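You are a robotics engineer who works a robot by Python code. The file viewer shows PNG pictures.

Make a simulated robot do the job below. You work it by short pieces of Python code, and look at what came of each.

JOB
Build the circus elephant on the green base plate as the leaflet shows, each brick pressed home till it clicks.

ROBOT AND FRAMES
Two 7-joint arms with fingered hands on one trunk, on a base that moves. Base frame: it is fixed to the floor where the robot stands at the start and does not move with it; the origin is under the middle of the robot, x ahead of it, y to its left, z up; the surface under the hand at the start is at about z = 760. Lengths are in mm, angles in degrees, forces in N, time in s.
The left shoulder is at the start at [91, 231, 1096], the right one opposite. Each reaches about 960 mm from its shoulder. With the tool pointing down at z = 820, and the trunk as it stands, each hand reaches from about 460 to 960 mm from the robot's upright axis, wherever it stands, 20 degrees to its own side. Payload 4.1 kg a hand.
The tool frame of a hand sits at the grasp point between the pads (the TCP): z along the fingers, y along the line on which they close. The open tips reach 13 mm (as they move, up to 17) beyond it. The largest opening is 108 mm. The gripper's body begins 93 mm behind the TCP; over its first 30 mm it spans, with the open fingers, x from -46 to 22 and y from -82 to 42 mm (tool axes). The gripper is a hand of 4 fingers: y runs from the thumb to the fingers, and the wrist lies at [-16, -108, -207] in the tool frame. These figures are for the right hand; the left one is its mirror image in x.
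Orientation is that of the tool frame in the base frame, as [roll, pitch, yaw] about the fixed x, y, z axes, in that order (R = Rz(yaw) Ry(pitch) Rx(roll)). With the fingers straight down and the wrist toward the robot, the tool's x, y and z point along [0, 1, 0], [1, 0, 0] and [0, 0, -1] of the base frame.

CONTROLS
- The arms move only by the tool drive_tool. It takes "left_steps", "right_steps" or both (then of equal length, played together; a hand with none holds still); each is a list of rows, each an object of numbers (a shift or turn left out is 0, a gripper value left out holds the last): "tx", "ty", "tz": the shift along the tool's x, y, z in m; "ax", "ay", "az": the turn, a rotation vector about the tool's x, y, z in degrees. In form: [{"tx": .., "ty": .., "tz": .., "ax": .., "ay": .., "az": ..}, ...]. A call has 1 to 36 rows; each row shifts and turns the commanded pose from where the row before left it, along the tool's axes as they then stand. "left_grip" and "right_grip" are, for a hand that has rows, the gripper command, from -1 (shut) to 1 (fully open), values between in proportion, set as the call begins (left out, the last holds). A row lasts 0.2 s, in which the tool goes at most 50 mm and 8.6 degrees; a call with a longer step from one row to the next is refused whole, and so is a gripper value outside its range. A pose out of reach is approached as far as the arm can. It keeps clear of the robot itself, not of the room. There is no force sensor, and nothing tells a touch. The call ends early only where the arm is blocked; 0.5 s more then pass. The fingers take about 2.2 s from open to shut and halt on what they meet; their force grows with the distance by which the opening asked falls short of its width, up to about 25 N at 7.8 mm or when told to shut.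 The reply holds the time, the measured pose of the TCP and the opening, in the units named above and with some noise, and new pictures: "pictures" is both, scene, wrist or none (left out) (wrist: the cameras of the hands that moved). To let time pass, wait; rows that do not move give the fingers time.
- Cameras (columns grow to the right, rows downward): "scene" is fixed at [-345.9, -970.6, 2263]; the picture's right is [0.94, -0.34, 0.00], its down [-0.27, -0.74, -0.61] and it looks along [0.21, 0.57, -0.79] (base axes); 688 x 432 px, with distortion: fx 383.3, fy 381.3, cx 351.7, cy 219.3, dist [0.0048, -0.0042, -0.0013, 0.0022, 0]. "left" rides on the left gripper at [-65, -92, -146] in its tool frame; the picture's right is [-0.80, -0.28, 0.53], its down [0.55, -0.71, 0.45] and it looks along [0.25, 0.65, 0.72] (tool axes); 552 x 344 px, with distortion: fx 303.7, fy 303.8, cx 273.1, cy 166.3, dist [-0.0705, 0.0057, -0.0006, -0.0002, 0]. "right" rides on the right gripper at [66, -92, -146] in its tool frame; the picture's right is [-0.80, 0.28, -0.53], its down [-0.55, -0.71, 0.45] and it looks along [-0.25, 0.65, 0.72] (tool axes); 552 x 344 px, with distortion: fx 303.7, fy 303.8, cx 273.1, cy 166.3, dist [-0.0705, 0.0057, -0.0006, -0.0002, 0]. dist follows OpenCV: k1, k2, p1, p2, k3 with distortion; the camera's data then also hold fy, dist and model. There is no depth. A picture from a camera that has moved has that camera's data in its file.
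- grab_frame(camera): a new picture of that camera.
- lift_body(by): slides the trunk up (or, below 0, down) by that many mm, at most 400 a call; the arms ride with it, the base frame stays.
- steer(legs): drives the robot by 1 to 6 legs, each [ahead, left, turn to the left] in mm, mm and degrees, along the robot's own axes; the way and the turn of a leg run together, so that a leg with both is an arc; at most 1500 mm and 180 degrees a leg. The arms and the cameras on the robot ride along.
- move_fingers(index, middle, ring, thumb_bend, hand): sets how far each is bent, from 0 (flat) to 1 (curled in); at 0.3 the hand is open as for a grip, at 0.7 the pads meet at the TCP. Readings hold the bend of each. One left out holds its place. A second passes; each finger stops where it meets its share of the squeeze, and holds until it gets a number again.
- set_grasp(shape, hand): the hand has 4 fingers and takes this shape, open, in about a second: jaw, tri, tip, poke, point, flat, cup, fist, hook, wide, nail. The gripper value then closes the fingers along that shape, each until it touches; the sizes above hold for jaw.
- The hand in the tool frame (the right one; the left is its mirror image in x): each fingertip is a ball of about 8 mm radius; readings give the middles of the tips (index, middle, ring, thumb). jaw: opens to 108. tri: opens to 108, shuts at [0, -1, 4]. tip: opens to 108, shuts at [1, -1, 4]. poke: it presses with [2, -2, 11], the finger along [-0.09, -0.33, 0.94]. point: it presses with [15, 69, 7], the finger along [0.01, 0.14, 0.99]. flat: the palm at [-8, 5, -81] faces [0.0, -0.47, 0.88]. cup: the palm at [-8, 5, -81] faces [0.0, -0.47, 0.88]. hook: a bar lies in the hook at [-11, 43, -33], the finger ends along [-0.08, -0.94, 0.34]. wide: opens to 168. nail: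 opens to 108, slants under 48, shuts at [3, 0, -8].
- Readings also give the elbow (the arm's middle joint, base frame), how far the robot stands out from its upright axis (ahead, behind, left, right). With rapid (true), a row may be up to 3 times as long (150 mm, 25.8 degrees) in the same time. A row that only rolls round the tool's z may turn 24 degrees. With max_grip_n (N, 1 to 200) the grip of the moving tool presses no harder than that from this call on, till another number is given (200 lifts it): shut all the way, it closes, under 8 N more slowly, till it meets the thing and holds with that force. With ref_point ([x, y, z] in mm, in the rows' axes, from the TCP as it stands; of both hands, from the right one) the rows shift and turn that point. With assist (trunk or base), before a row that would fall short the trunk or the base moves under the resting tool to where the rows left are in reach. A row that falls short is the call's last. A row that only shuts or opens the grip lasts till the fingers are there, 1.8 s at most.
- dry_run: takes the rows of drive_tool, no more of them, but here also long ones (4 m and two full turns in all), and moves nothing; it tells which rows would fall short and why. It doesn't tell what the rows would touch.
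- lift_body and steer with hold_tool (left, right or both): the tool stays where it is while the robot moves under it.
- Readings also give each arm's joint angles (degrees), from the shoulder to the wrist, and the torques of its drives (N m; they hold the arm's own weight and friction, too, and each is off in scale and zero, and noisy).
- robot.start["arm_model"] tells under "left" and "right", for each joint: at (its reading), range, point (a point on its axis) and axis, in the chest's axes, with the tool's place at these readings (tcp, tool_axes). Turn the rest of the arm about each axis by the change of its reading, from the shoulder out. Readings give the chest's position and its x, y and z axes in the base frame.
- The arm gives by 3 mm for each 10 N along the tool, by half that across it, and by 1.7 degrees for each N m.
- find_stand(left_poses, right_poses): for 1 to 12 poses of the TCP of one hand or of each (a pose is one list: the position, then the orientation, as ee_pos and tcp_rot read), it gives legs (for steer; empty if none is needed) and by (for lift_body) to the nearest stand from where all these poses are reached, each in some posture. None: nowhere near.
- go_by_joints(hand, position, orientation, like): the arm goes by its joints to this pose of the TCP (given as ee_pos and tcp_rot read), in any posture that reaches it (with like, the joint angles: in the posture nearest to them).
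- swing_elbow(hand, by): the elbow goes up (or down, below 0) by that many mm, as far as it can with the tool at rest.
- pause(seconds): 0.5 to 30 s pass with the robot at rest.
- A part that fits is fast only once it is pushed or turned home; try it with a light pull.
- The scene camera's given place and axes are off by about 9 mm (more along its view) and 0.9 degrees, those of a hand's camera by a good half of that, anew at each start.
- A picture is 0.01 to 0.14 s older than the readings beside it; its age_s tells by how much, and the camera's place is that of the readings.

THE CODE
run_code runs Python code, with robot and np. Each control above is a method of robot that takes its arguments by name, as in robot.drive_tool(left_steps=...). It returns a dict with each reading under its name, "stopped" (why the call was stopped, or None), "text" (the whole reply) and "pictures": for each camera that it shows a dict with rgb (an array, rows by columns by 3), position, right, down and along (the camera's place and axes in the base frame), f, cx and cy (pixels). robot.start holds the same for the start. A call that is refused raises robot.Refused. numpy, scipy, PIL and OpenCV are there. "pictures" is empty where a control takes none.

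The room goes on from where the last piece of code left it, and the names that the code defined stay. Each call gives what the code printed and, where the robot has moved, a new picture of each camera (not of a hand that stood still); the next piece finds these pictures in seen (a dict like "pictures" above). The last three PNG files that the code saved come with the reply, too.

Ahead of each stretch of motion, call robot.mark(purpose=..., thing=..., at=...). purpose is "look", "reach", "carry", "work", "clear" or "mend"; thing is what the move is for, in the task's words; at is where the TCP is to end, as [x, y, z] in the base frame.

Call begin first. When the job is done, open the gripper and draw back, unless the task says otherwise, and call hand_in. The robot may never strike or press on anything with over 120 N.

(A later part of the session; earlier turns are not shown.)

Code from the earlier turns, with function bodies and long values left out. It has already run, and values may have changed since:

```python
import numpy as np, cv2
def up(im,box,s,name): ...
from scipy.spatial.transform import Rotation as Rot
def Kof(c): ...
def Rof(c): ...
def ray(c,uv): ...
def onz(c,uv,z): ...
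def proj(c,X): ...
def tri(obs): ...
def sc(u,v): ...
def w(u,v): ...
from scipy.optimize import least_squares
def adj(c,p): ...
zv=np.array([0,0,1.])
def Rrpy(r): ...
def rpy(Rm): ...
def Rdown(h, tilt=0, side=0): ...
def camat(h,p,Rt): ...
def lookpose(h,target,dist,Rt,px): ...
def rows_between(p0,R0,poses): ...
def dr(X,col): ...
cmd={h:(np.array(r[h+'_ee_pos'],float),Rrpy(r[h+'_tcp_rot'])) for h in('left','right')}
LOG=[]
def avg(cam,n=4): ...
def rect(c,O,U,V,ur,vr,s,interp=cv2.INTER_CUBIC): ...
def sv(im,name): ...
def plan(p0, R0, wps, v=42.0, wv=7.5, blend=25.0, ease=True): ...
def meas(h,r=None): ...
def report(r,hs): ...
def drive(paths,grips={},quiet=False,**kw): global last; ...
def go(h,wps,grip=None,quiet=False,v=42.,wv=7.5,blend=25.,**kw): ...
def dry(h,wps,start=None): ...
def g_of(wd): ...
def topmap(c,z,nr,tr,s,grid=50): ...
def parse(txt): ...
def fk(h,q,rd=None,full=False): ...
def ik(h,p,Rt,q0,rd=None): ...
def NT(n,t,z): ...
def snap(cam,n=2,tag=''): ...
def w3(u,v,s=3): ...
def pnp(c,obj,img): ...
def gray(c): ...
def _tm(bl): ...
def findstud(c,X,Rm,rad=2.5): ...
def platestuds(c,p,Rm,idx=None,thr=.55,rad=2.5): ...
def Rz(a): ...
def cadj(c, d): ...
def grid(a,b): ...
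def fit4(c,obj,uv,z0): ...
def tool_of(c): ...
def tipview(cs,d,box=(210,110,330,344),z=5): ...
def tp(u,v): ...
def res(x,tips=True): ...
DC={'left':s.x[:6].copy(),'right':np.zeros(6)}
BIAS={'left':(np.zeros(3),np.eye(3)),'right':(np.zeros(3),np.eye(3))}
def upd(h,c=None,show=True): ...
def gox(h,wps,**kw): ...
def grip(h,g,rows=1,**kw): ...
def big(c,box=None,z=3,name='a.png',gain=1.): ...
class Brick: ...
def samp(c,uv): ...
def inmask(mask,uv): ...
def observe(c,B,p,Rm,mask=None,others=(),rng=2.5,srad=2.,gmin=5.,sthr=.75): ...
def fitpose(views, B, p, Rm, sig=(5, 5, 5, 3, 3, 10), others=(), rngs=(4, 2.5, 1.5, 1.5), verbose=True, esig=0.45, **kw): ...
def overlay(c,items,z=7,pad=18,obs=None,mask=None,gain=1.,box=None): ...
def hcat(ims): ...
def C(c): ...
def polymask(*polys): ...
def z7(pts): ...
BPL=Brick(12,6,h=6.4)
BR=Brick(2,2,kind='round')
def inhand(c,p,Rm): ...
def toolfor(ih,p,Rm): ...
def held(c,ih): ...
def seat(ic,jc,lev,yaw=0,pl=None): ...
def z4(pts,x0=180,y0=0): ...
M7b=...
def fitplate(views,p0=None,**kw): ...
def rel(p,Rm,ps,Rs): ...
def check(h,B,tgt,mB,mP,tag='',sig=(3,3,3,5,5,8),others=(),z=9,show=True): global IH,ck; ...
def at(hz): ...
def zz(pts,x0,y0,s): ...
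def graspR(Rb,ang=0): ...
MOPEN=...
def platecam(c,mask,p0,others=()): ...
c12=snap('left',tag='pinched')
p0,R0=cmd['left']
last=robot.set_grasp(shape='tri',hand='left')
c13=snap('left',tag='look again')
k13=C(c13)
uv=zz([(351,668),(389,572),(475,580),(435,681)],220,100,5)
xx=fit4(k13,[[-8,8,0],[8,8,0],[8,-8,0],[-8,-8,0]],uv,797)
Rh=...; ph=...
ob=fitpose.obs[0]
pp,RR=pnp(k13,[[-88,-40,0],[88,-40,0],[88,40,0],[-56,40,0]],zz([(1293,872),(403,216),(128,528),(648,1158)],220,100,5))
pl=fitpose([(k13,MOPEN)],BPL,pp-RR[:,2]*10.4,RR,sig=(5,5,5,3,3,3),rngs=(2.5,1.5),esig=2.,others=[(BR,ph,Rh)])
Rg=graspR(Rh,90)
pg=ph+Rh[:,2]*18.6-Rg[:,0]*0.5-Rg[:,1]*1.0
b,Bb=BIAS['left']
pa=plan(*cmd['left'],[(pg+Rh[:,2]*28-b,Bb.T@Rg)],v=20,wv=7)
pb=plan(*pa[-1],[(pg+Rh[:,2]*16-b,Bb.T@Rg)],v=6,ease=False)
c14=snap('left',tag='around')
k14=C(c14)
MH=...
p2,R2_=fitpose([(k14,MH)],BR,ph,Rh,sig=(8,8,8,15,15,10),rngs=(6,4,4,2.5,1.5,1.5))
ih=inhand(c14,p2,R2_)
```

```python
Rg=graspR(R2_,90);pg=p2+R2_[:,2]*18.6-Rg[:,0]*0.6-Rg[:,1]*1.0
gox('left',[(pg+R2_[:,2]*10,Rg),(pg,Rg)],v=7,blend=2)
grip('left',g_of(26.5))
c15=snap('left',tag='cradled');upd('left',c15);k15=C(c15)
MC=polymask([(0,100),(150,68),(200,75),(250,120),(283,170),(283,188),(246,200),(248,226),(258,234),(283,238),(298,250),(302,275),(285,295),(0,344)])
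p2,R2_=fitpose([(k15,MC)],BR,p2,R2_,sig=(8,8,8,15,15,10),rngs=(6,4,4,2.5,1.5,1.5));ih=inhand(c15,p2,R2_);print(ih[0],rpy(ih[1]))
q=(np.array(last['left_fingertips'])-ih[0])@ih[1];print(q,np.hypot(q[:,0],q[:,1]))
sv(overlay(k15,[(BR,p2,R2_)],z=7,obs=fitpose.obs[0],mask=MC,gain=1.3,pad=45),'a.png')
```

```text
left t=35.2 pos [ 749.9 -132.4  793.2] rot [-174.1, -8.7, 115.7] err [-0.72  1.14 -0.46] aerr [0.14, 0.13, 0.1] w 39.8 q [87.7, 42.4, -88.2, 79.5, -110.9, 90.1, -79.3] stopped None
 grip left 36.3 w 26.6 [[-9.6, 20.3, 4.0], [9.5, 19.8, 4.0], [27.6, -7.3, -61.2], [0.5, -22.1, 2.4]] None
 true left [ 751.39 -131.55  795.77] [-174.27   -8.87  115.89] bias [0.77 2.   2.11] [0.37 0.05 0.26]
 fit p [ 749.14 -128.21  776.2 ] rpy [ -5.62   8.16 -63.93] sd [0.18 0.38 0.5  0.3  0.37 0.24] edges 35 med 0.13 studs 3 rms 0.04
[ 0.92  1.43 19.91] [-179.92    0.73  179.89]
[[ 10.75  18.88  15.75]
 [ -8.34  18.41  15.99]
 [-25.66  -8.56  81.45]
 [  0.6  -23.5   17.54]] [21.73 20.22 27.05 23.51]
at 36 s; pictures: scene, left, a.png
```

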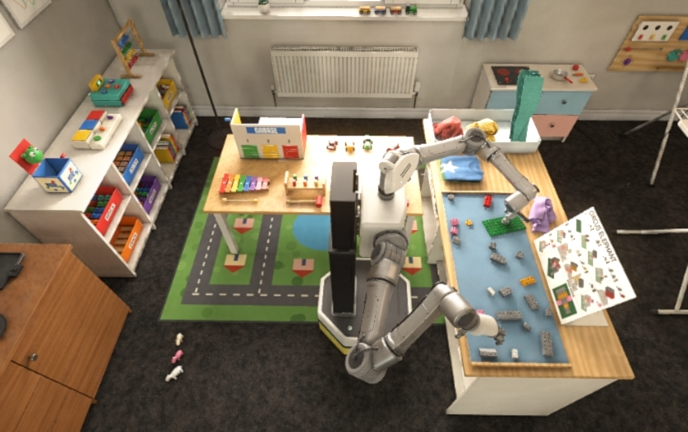

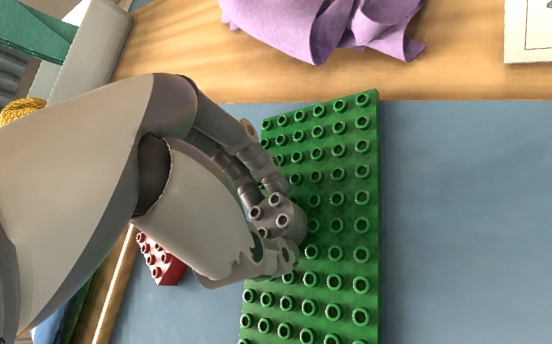

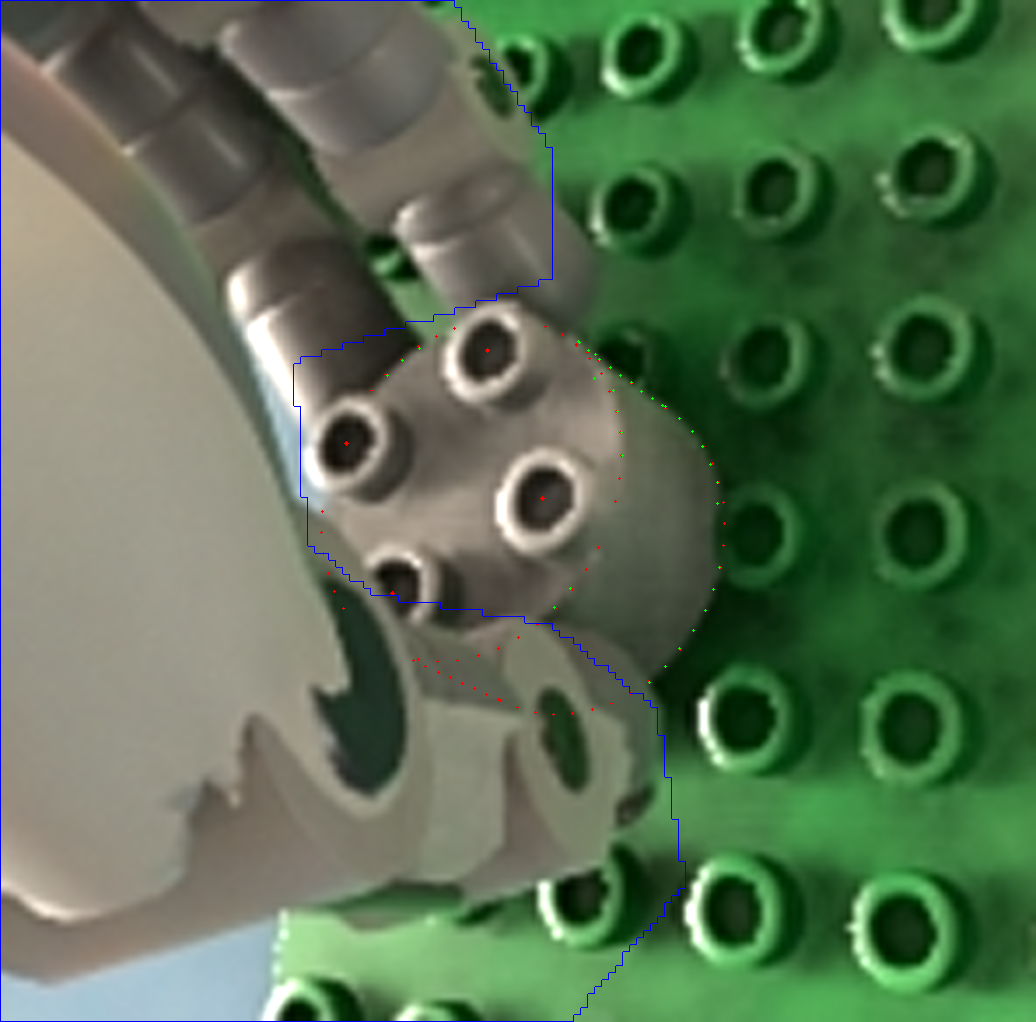

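```python
grip('left',g_of(22.5))
c16=snap('left',tag='cradled');upd('left',c16);k16=C(c16)
p2,R2_=fitpose([(k16,MC)],BR,p2,R2_,sig=(8,8,8,15,15,10),rngs=(6,4,4,2.5,1.5,1.5));ih=inhand(c16,p2,R2_);print(ih[0],rpy(ih[1]),last['left_bend'],last['left_joint torques'])
q=(np.array(last['left_fingertips'])-ih[0])@ih[1];print(q,np.hypot(q[:,0],q[:,1]))
sv(overlay(k16,[(BR,p2,R2_)],z=7,obs=fitpose.obs[0],mask=MC,gain=1.3,pad=45),'a.png')
```

```text
grip left 37.0 w 22.9 [[-9.1, 16.9, 3.6], [9.8, 18.6, 4.1], [26.4, -5.8, -68.2], [1.6, -18.6, 3.0]] None
 true left [ 752.87 -130.52  793.67] [-174.25   -8.82  115.8 ] bias [2.25 3.02 0.01] [0.31 0.05 0.18]
 fit p [ 751.26 -128.64  775.96] rpy [-10.93   8.08 -62.3 ] sd [0.19 0.36 0.48 0.28 0.38 0.24] edges 39 med 0.12 studs 3 rms 0.02
[-0.35  1.16 17.84] [174.52   0.92 178.2 ] [0.62, 0.63, 1.0, 0.61] [18.04, 3.35, 9.46, -1.76, 0.17, -0.12, -0.37]
[[  9.47  14.04  15.5 ]
 [ -9.38  16.34  15.52]
 [-25.56 -14.35  85.48]
 [ -2.33 -21.03  12.93]] [16.93 18.84 29.32 21.15]
at 37 s; pictures: scene, left, a.png
```

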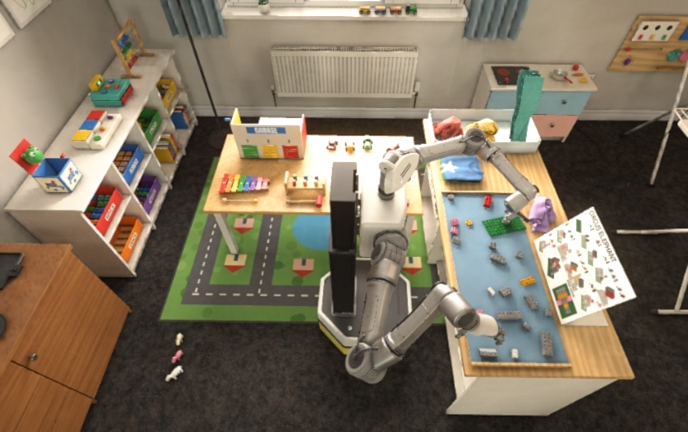

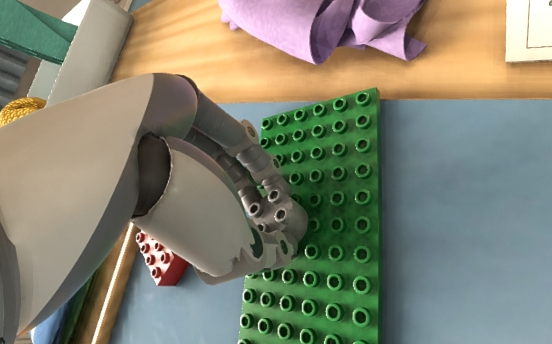

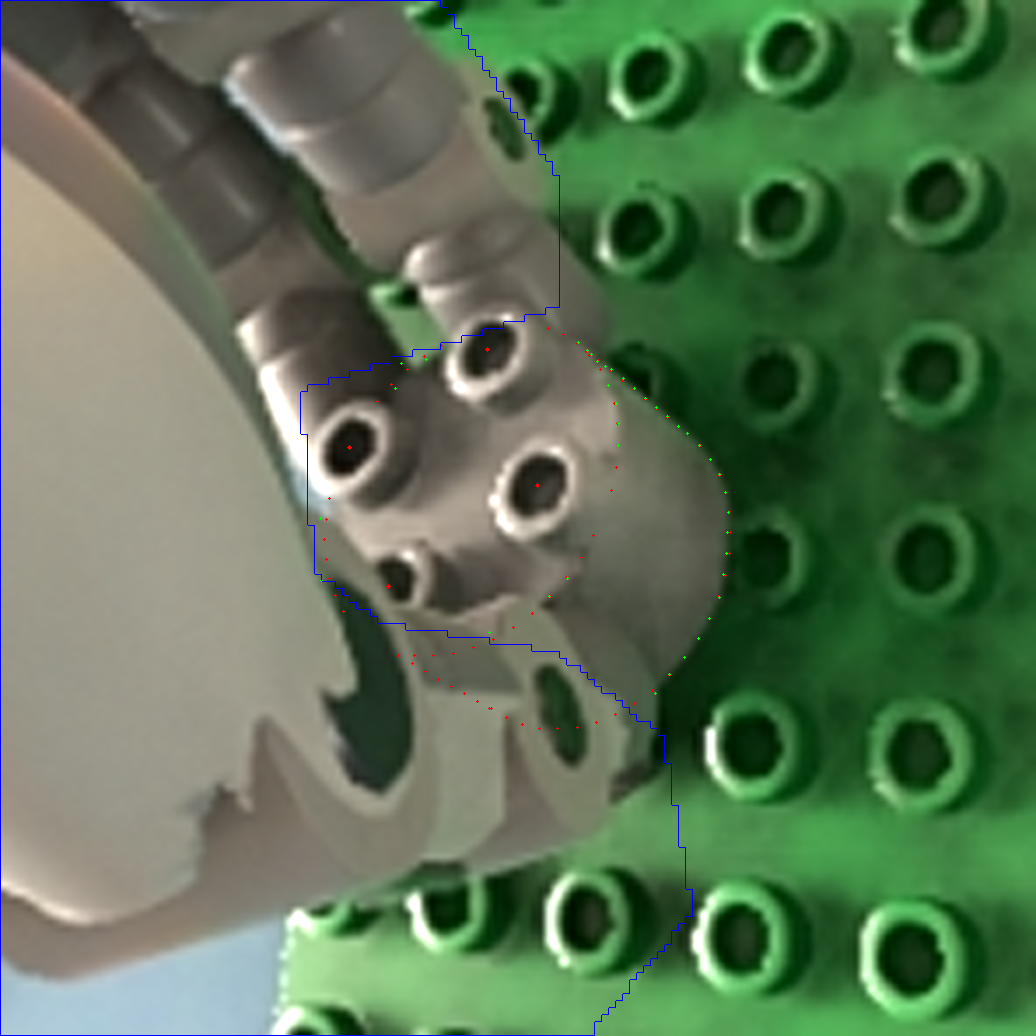

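```python
IH=ih;H='left'
PLATE=fitplate([(k16,M7b)])
def bestyaw(Rb,Rs,sym):
    c=[(np.trace((Rs@Rz(a)).T@Rb),a) for a in sym];return max(c)[1]
# keep the hand's heading near the plate's
yaw=-90;ps,Rs=seat(6,4,0,yaw);pt,Rt=toolfor(IH,ps+zv*12,Rs);print(pt,rpy(Rt))
p0,R0=tool_of(c16)
robot.mark(purpose='carry',thing='grey round brick (leg 1)',at=toolfor(IH,ps,Rs)[0].tolist())
gox('left',[(p0+zv*14,R0),(pt+zv*3,Rt),(pt,Rt)],v=10,wv=6,blend=4)
ih,pl,d=check(H,BR,(6,4,0,yaw),MC,M7b,sig=(5,5,5,10,10,10));print(last['left_fingertips'])
```

```text
fit p [ 742.56 -139.4   766.07] rpy [-0.04  0.05 -5.71] sd [0.02 0.03 0.04 0.05 0.04 0.02] edges 185 med 0.12 studs 41 rms 0.09
[ 741.34 -123.08  802.11] [174.6   -1.05  82.59]
left t=39.2 pos [ 739.4 -126.2  804.9] rot [174.4, -0.9, 82.3] err [ 0.31 -0.09  2.8 ] aerr [0.14, -0.14, -0.12] w 23.4 q [87.4, 55.6, -90.2, 104.4, -130.1, 69.7, -87.3] stopped None
 true left [ 739.9  -124.53  804.79] [174.24  -0.98  82.33] bias [0.81 1.57 2.69] [ 0.2  -0.31 -0.09]
 fit p [ 741.55 -141.18  766.27] rpy [ 0.02 -0.05 -5.7 ] sd [0.04 0.02 0.05 0.06 0.04 0.01] edges 226 med 0.31 studs 45 rms 0.08
 fit p [ 745.15 -123.81  787.35] rpy [  0.41   1.92 -96.03] sd [ 3.23  0.92  2.91  1.38  4.38 10.  ] edges 18 med 0.13 studs 0 rms 0.00
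  in hand [ 1.12  3.33 17.89] [174.63  -1.1  178.46] w 23.4 tq [12.77, 2.52, 7.93, -0.27, 0.56, -0.49, -0.31]
  off seat [-1.65  1.87 14.67] turn [ 0.37  1.91 -0.33]
[[-9.3, 18.8, 4.0], [9.1, 18.2, 3.3], [26.5, -8.2, -60.1], [1.6, -18.6, 3.0]]
at 39 s; pictures: scene, left, a.png
```

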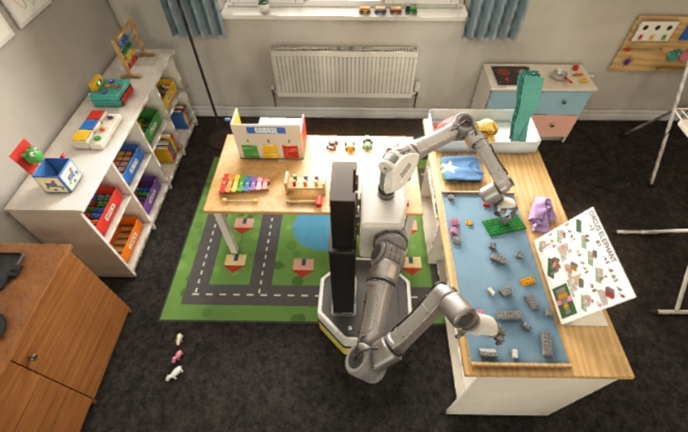

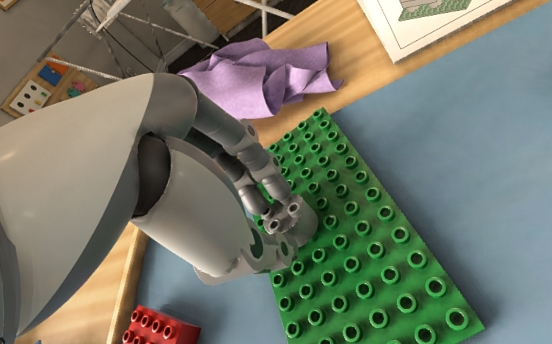

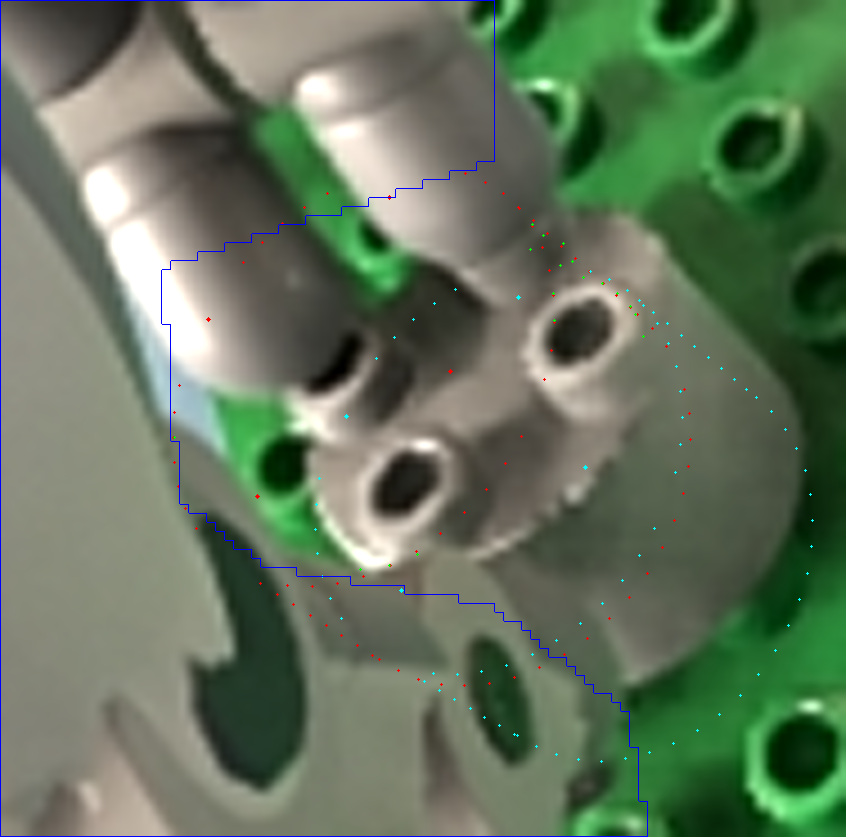

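```python
c17=LOG[-1];k17=C(c17);PLATE=pl
p_,R_=held(c17,IH);uv_=np.vstack([proj(k17,np.vstack([BR.P,BR.studs])@R_.T+p_)])
big(c17,(235,165,335,265),10,'b.png',1.3)
```

```text
at 39 s; pictures: b.png
```

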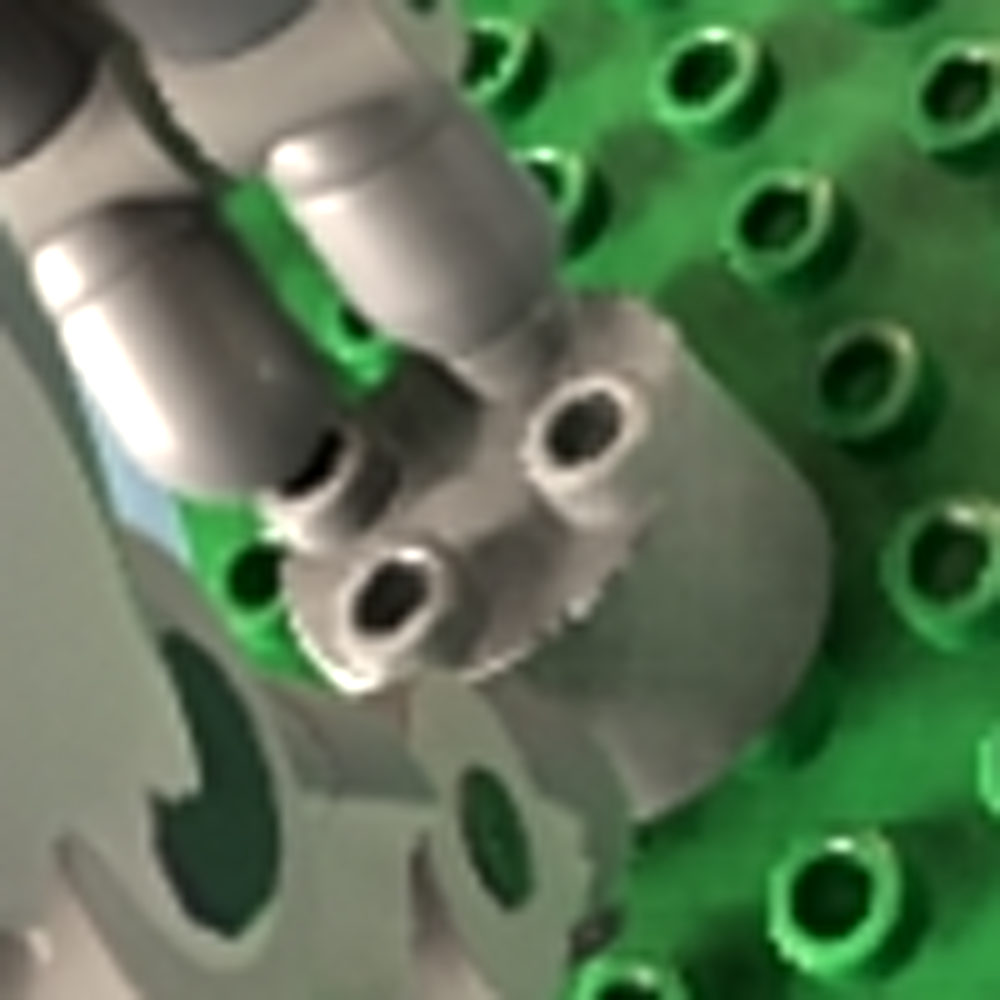

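```python
uv=np.array(zz([(392,596),(582,433),(306,462)],235,165,10));ob3=np.array([[8,-8,23.2],[-8,-8,23.2],[8,8,23.2]])
# in the brick frame of the last fit the thumb side is -y; index side is +x
ob3=np.array([[-8,-8,23.2],[8,-8,23.2],[-8,8,23.2]])
def f(x):
    Rn=Rot.from_rotvec(np.radians(x[3:])).as_matrix()@R_;return np.r_[(proj(k17,ob3@Rn.T+p_+x[:3])-uv).ravel()*[5,5,5,5,1,1],x[:3]/10,x[3:]/30]
s=least_squares(f,[0,0,-5,0,20,0]);print(s.x)
M17=polymask(zz([(-2000,-1000),(450,0),(570,220),(570,300),(480,370),(400,340),(340,430),(260,520),(170,520),(330,700),(480,680),(600,740),(650,830),(600,1000),(-2000,1800)],235,165,10))
ph,Rh=fitpose([(k17,M17)],BR,p_+s.x[:3],Rot.from_rotvec(np.radians(s.x[3:])).as_matrix()@R_,sig=(15,15,15,20,20,20),rngs=(8,6,4,4,2.5,1.5,1.5))
ih=inhand(c17,ph,Rh);print(ih[0],rpy(ih[1]));rel(ph,Rh,*seat(6,4,0,-90))
q=(np.array(last['left_fingertips'])-ih[0])@ih[1];print(q,np.hypot(q[:,0],q[:,1]))
sv(hcat([overlay(k17,[(BR,ph,Rh)],z=8,obs=fitpose.obs[0],mask=M17,gain=1.3,box=(235,165,335,280)),tipview([c17],DC['left'],(235,165,335,280),8)]),'a.png')
```

```text
[  5.03  -0.6  -14.69   5.76   7.55  13.52]
 fit p [ 744.83 -127.56  776.17] rpy [ -7.25   3.72 -84.01] sd [0.38 0.14 0.52 0.3  0.53 0.42] edges 47 med 0.11 studs 2 rms 0.02
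[-2.84  2.39 28.97] [166.91  -4.11 166.69]
  off seat [2.12 1.91 3.49] turn [-7.65  2.95 11.91]
[[  8.26   8.3   28.23]
 [ -9.79  11.99  28.48]
 [-37.28 -23.09  83.54]
 [-10.98 -24.62  20.19]] [11.71 15.48 43.85 26.96]
at 39 s; pictures: a.png
```

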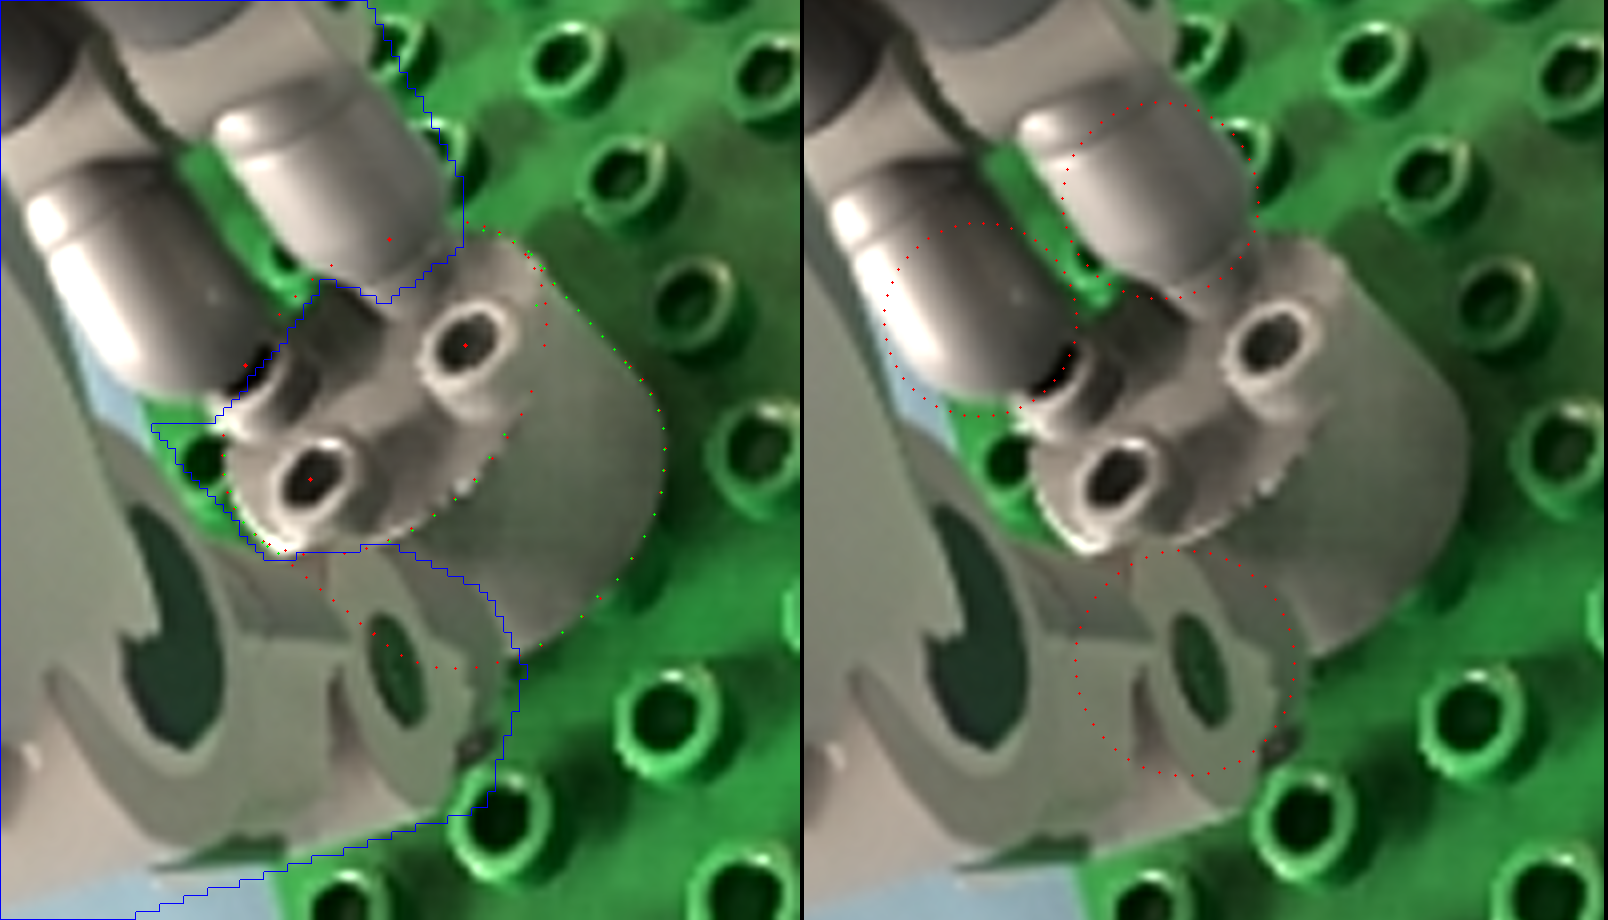

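```python
Rg=Rdown(rpy(Rh)[2]+90);pg=ph+Rh[:,2]*12.5+zv*3.7-Rg[:,0]*0.5-Rg[:,1]*1.0;print(pg,rpy(Rg))
robot.mark(purpose='mend',thing='grey round brick (leg 1)',at=pg.tolist())
p0,R0=cmd['left'];b,Bb=BIAS['left'];b=np.array([b[0],b[1],0.8]);BIAS['left']=(b,Bb)
pa=plan(p0,R0,[(p0+zv*7,R0),(np.r_[(pg-b)[:2],p0[2]+6],Bb.T@Rg),(pg-b,Bb.T@Rg)],v=6,wv=5,blend=3)
drive({'left':pa},{'left':g_of(42)})
c18=snap('left',tag='around');upd('left',c18);k18=C(c18)
p2,R2_=fitpose([(k18,MH)],BR,ph,Rh,sig=(8,8,8,15,15,10),rngs=(8,6,4,4,2.5,1.5,1.5));ih=inhand(c18,p2,R2_);print(ih[0],rpy(ih[1]),last['left_fingertips'])
sv(overlay(k18,[(BR,p2,R2_)],z=7,obs=fitpose.obs[0],mask=MH,gain=1.3,pad=45),'a.png')
PLATE=fitplate([(k18,M7b|MH)],others=[(BR,p2,R2_)]);rel(p2,R2_,*seat(6,4,0,-90))
```

```text
[ 745.54 -128.8   792.24] [180.     0.    95.99]
left t=41.1 pos [ 744.6 -130.5  791.6] rot [-179.7, 0.1, 96.0] err [-0.13 -0.13  0.16] aerr [0.07, -0.02, -0.08] w 41.7 q [86.2, 51.2, -88.6, 96.3, -122.8, 75.6, -81.8] stopped None
 true left [ 744.35 -129.15  791.35] [-179.88    0.13   96.11] bias [-0.37  1.22 -0.08] [ 0.06 -0.2   0.03]
 fit p [ 743.96 -126.43  774.82] rpy [ -7.93   3.7  -83.16] sd [0.36 0.25 0.64 0.35 0.54 0.39] edges 37 med 0.11 studs 2 rms 0.04
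[ 2.78 -0.06 16.53] [172.2   -3.83 179.27] [[-9.9, 28.5, 4.2], [9.3, 29.3, 3.7], [26.5, -8.2, -60.1], [2.3, -29.5, 3.2]]
 fit p [ 740.35 -140.3   765.64] rpy [ 0.07 -0.11 -5.63] sd [0.03 0.02 0.06 0.07 0.04 0.02] edges 162 med 0.23 studs 35 rms 0.09
  off seat [1.83 2.25 2.75] turn [-8.41  2.76 12.69]
at 41 s; pictures: scene, left, a.png
```

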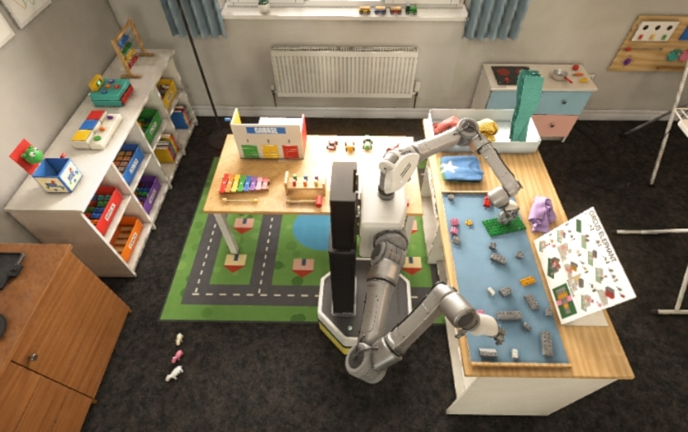

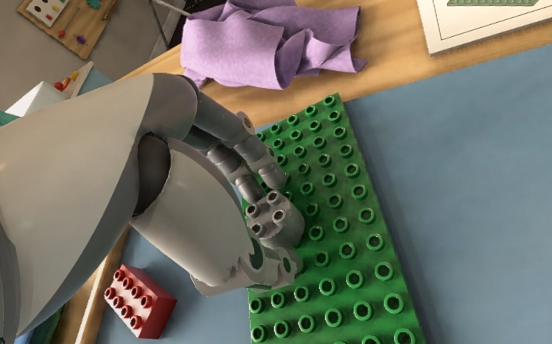

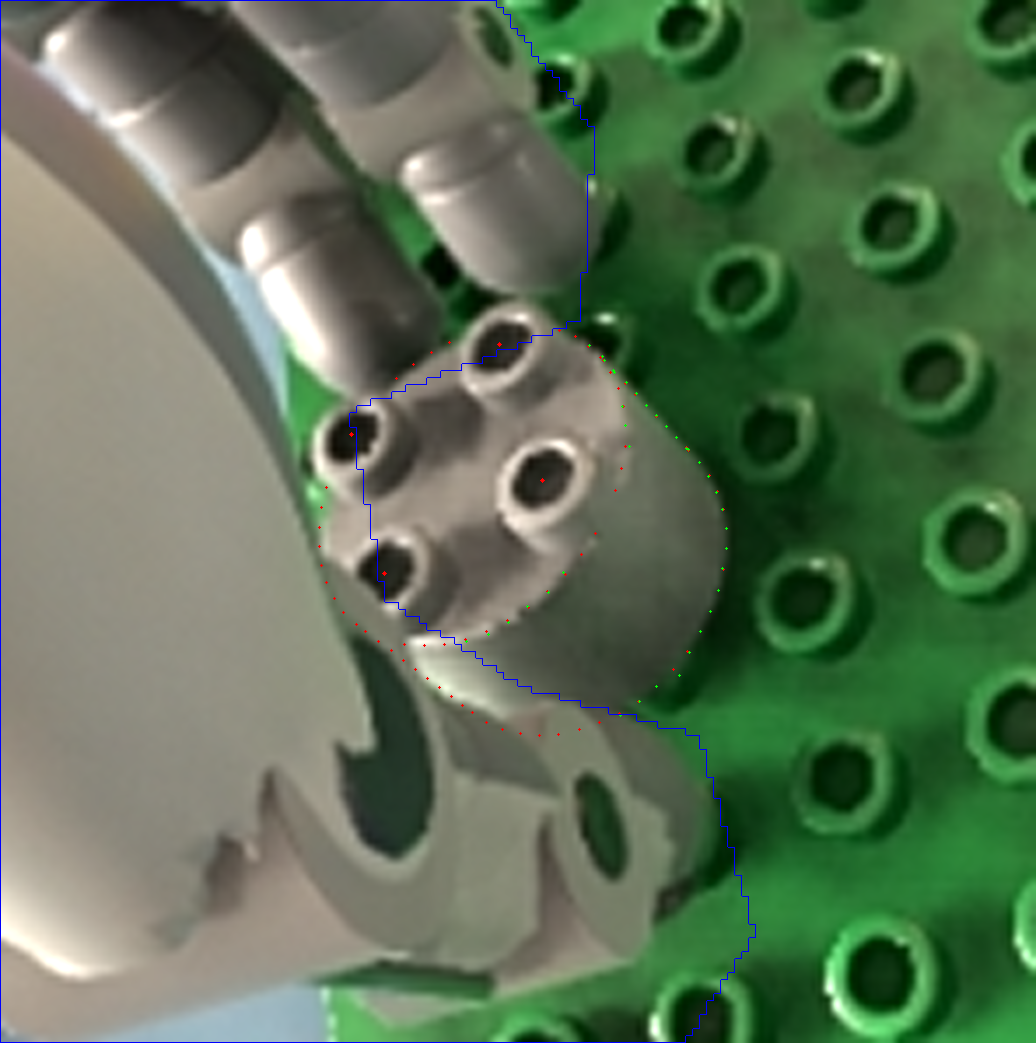

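```python
p0,R0=cmd['left'];print(ih[0]+ih[1][:,2]*12.5)
drive({'left':[(p0+R0[:,0]*1.6,R0)]*5},{'left':g_of(18)},max_grip_n=8)
c19=snap('left',tag='cradled');upd('left',c19);k19=C(c19)
MC=polymask([(0,100),(150,68),(200,75),(250,120),(283,170),(281,186),(243,196),(246,222),(256,228),(275,231),(292,244),(299,262),(285,285),(0,344)])
p2,R2_=fitpose([(k19,MC)],BR,p2,R2_,sig=(8,8,8,15,15,10),rngs=(6,4,4,2.5,1.5,1.5));ih=inhand(c19,p2,R2_);print(ih[0],rpy(ih[1]),last['left_bend'],last['left_fingertips'])
q=(np.array(last['left_fingertips'])-ih[0])@ih[1];print(q,np.hypot(q[:,0],q[:,1]))
sv(overlay(k19,[(BR,p2,R2_)],z=9,obs=fitpose.obs[0],mask=MC,gain=1.3,pad=30),'a.png')
PLATE=fitplate([(k19,M7b|MH)],others=[(BR,p2,R2_)]);rel(p2,R2_,*seat(6,4,0,-90))
```

```text
[1.98 1.65 4.18]
left t=42.6 pos [ 745.  -127.3  791.2] rot [-179.7, 0.2, 96.1] err [ 0.44  1.48 -0.23] aerr [-0.03, -0.03, 0.02] w 24.0 q [86.3, 51.6, -88.6, 96.5, -122.8, 75.5, -81.9] stopped None
 true left [ 744.94 -125.81  792.92] [-179.83    0.18   96.13] bias [0.38 2.98 1.49] [ 0.01 -0.16  0.05]
 fit p [ 745.07 -125.81  775.82] rpy [ -7.74   3.7  -82.2 ] sd [0.39 0.23 0.54 0.27 0.42 0.25] edges 38 med 0.19 studs 3 rms 0.06
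[ 0.04  0.18 17.1 ] [172.43  -3.87 178.32] [0.63, 0.64, 0.97, 0.6] [[-10.1, 17.7, 4.1], [9.6, 16.8, 3.5], [26.6, -7.6, -62.3], [0.4, -17.2, 2.5]]
[[  9.75  15.25  15.84]
 [ -9.96  15.03  15.07]
 [-32.07 -17.15  75.81]
 [ -1.85 -19.13  12.1 ]] [18.1  18.03 36.37 19.22]
 fit p [ 741.55 -139.55  766.51] rpy [-0.03 -0.01 -5.73] sd [0.03 0.02 0.06 0.07 0.04 0.02] edges 167 med 0.25 studs 37 rms 0.10
  off seat [1.98 2.13 2.91] turn [-8.15  2.79 13.76]
at 43 s; pictures: scene, left, a.png
```

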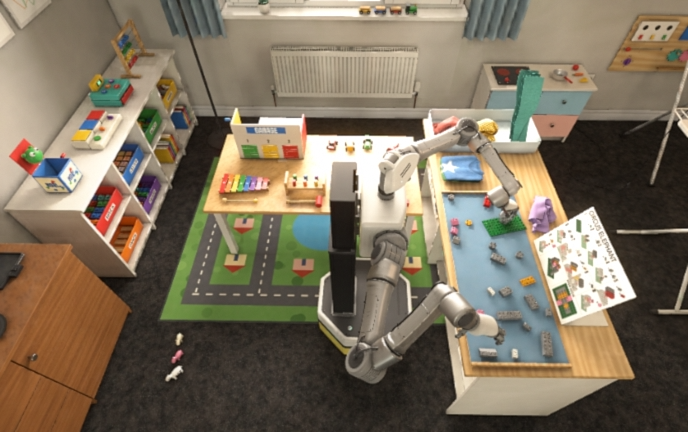

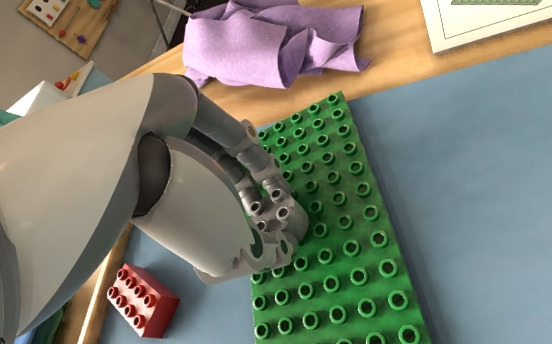

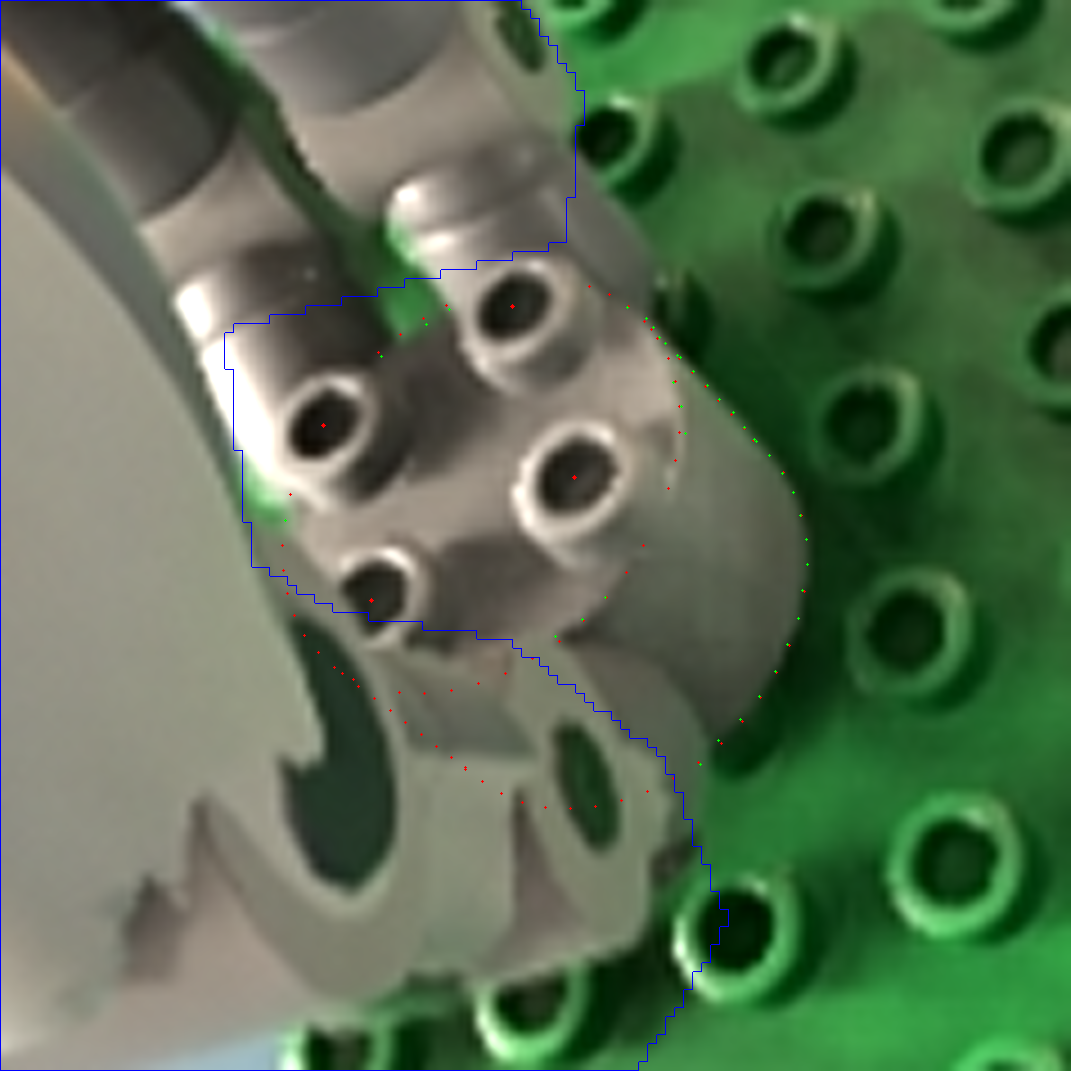

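```python
IH=ih;p0,R0=cmd['left']
robot.mark(purpose='carry',thing='grey round brick (leg 1)',at=toolfor(IH,*seat(6,4,0,-90))[0].tolist())
drive({'left':[(p0+zv*3,R0),(p0+zv*6,R0),(p0+zv*8,R0)]})
ih,pl,d=check(H,BR,(6,4,0,-90),MC,M7b|MH,sig=(6,6,6,10,10,10));print(last['left_fingertips'],last['left_bend'])
```

```text
left t=44.0 pos [ 744.9 -126.3  800.3] rot [-179.7, 0.0, 96.0] err [0.34 2.48 0.87] aerr [0.17, -0.01, -0.08] w 19.9 q [86.8, 52.0, -88.4, 96.9, -122.1, 76.0, -82.3] stopped None
 true left [ 744.42 -126.04  800.46] [-179.86    0.     96.17] bias [-0.14  2.75  1.03] [ 0.18 -0.17  0.09]
 fit p [ 741.97 -141.76  766.95] rpy [ 0.09 -0.04 -6.2 ] sd [0.03 0.02 0.07 0.07 0.05 0.02] edges 172 med 0.27 studs 40 rms 0.08
 fit p [ 745.3  -127.73  782.32] rpy [ -5.44  -2.85 -84.34] sd [0.35 0.22 0.51 0.27 0.39 0.25] edges 35 med 0.16 studs 3 rms 0.10
  in hand [-1.77  0.73 18.14] [ 174.7     2.84 -179.48] w 19.9 tq [15.75, 2.78, 9.81, -0.96, 0.02, -0.21, -0.25]
  off seat [1.66 1.8  8.95] turn [-5.17 -3.48 11.71]
[[-9.5, 16.8, 3.7], [8.7, 16.6, 3.2], [26.8, -5.1, -72.1], [0.1, -18.3, 2.4]] [0.63, 0.64, 1.0, 0.62]
at 44 s; pictures: scene, left, a.png
```

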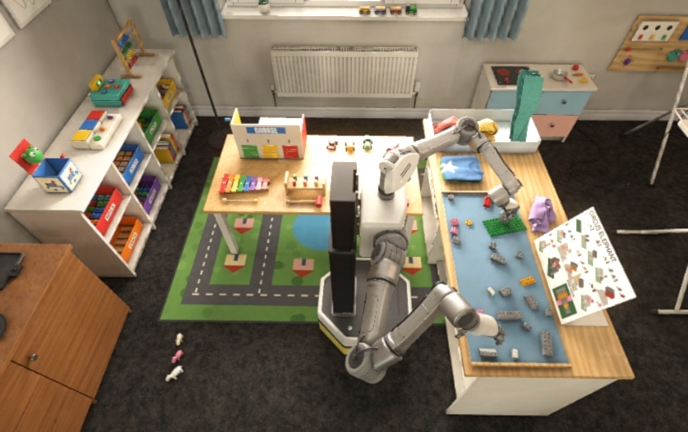

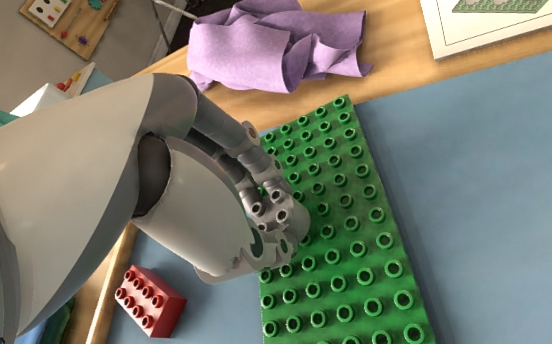

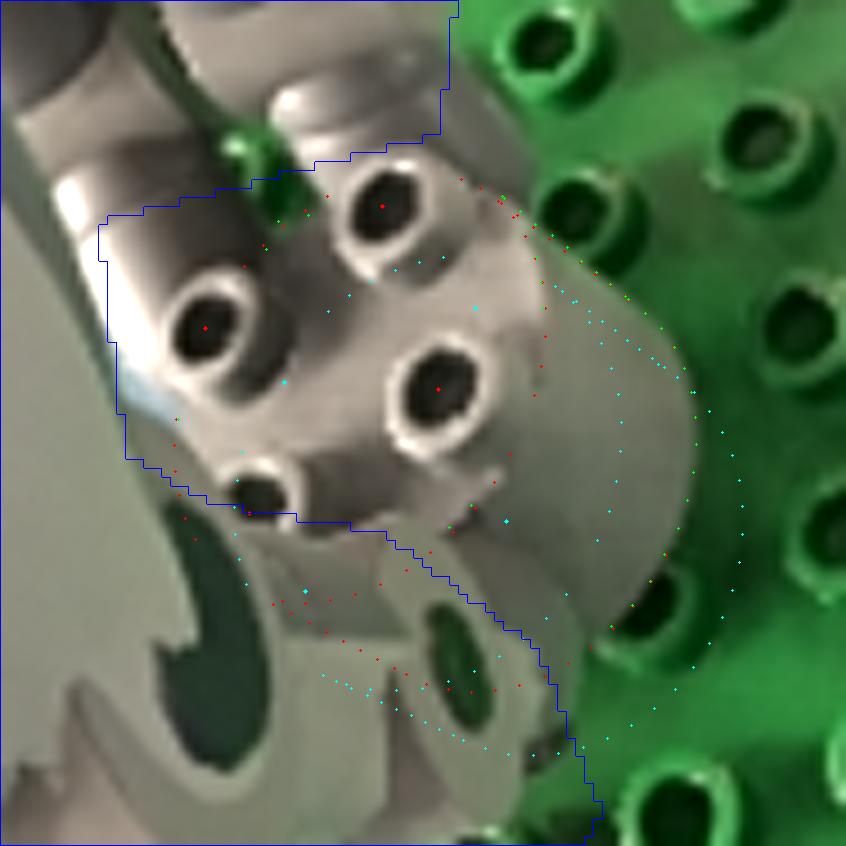

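```python
IH=ih;PLATE=pl;ps,Rs=seat(6,4,0,-90)
drive({H:plan(*cmd[H],[at(7.5)],v=5,wv=5)})
ih,pl,d=check(H,BR,(6,4,0,-90),MC,M7b|MH,sig=(6,6,6,10,10,10));print(last['left_fingertips'],last['left_bend'])
```

```text
left t=45.3 pos [ 741.4 -125.8  797.7] rot [174.7, -3.0, 84.3] err [-0.09  1.72 -0.21] aerr [0.32, -0.11, -0.18] w 19.8 q [87.7, 53.3, -90.8, 102.4, -129.6, 72.4, -86.7] stopped None
 true left [ 741.21 -125.73  798.3 ] [174.58  -3.14  84.31] bias [-0.28  1.78  0.4 ] [ 0.45 -0.24 -0.18]
 fit p [ 742.21 -142.36  766.74] rpy [ 0.1  -0.09 -6.33] sd [0.04 0.02 0.06 0.06 0.04 0.01] edges 210 med 0.42 studs 41 rms 0.09
 fit p [ 743.48 -126.75  779.74] rpy [  0.49  -1.1  -95.99] sd [0.48 0.18 0.49 0.28 0.4  0.25] edges 38 med 0.11 studs 3 rms 0.09
  in hand [-1.8   0.6  18.63] [175.07   4.25 179.9 ] w 19.8 tq [15.43, 3.04, 10.35, -1.76, 0.01, -0.12, -0.17]
  off seat [ 0.32 -0.44  6.57] turn [ 0.4  -1.2   0.34]
[[-9.5, 16.8, 3.7], [8.7, 16.6, 3.2], [27.5, -5.1, -70.7], [1.6, -19.8, 2.9]] [0.63, 0.64, 1.0, 0.62]
at 45 s; pictures: scene, left, a.png
```

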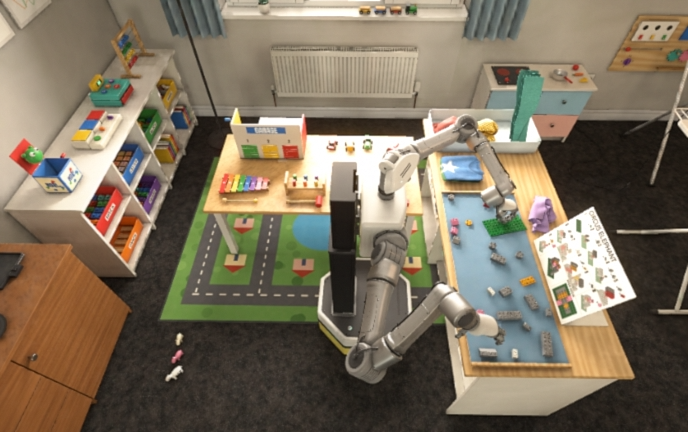

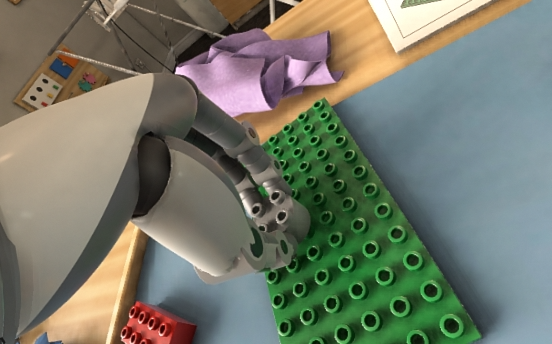

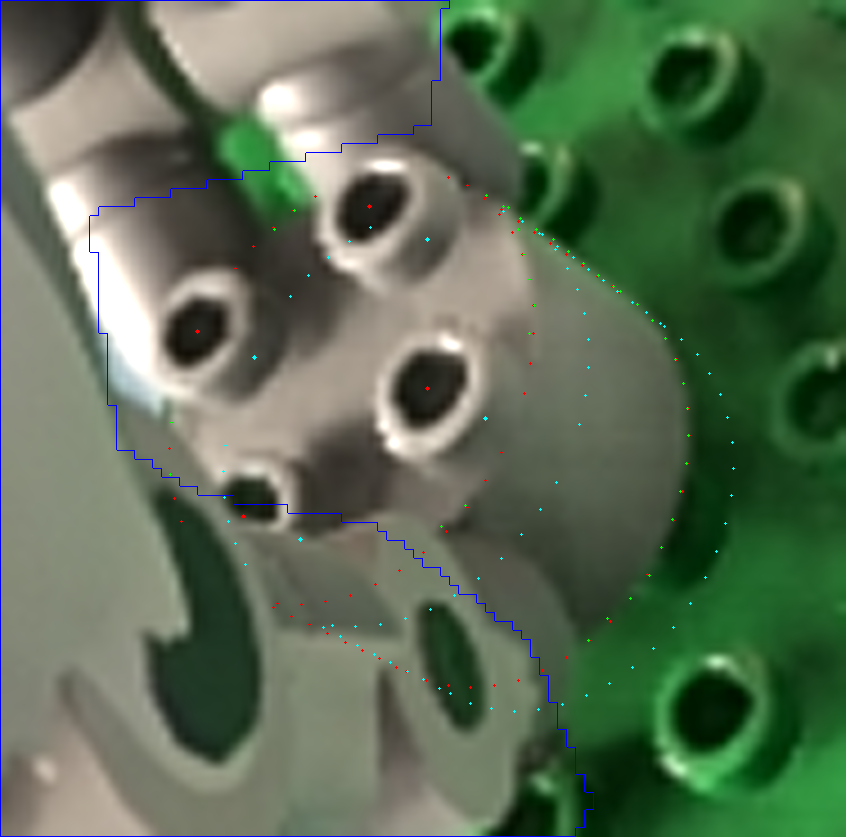

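```python
IH=ih;PLATE=pl;ps,Rs=seat(6,4,0,-90)
robot.mark(purpose='work',thing='press grey round brick (leg 1) home',at=toolfor(IH,ps,Rs)[0].tolist())
drive({H:[at(5.5),at(4),at(2.5),at(1),at(0)]})
ih,pl,d=check(H,BR,(6,4,0,-90),MC,M7b|MH,sig=(6,6,6,10,10,10));print(last['left_fingertips'],last['left_bend'])
```

```text
left t=46.9 pos [ 743.1 -125.7  793.8] rot [175.1, -3.7, 84.4] err [1.04 1.93 2.43] aerr [-0.18, -0.05, 0.28] w 19.4 q [87.5, 52.7, -91.1, 101.5, -129.4, 72.5, -87.3] stopped None
 true left [ 742.08 -126.07  792.94] [174.87  -3.74  84.4 ] bias [0.02 1.56 1.57] [-0.17 -0.29  0.26]
 fit p [ 742.75 -142.98  765.47] rpy [ 0.1  -0.15 -6.43] sd [0.04 0.02 0.05 0.06 0.04 0.01] edges 208 med 0.31 studs 40 rms 0.08
 fit p [ 744.53 -127.33  774.47] rpy [  2.04   2.59 -96.66] sd [0.6  0.23 0.59 0.28 0.48 0.25] edges 37 med 0.22 studs 3 rms 0.07
  in hand [-2.21  0.91 18.52] [ 176.98    1.24 -179.05] w 19.4 tq [13.88, 3.18, 9.38, 0.25, 0.34, -0.64, -0.3]
  off seat [0.24 0.04 2.57] turn [ 1.9   2.48 -0.28]
[[-10.7, 18.8, 4.6], [10.2, 15.9, 4.7], [26.8, -4.8, -71.3], [0.4, -17.5, 2.5]] [0.62, 0.64, 1.0, 0.62]
at 47 s; pictures: scene, left, a.png
```

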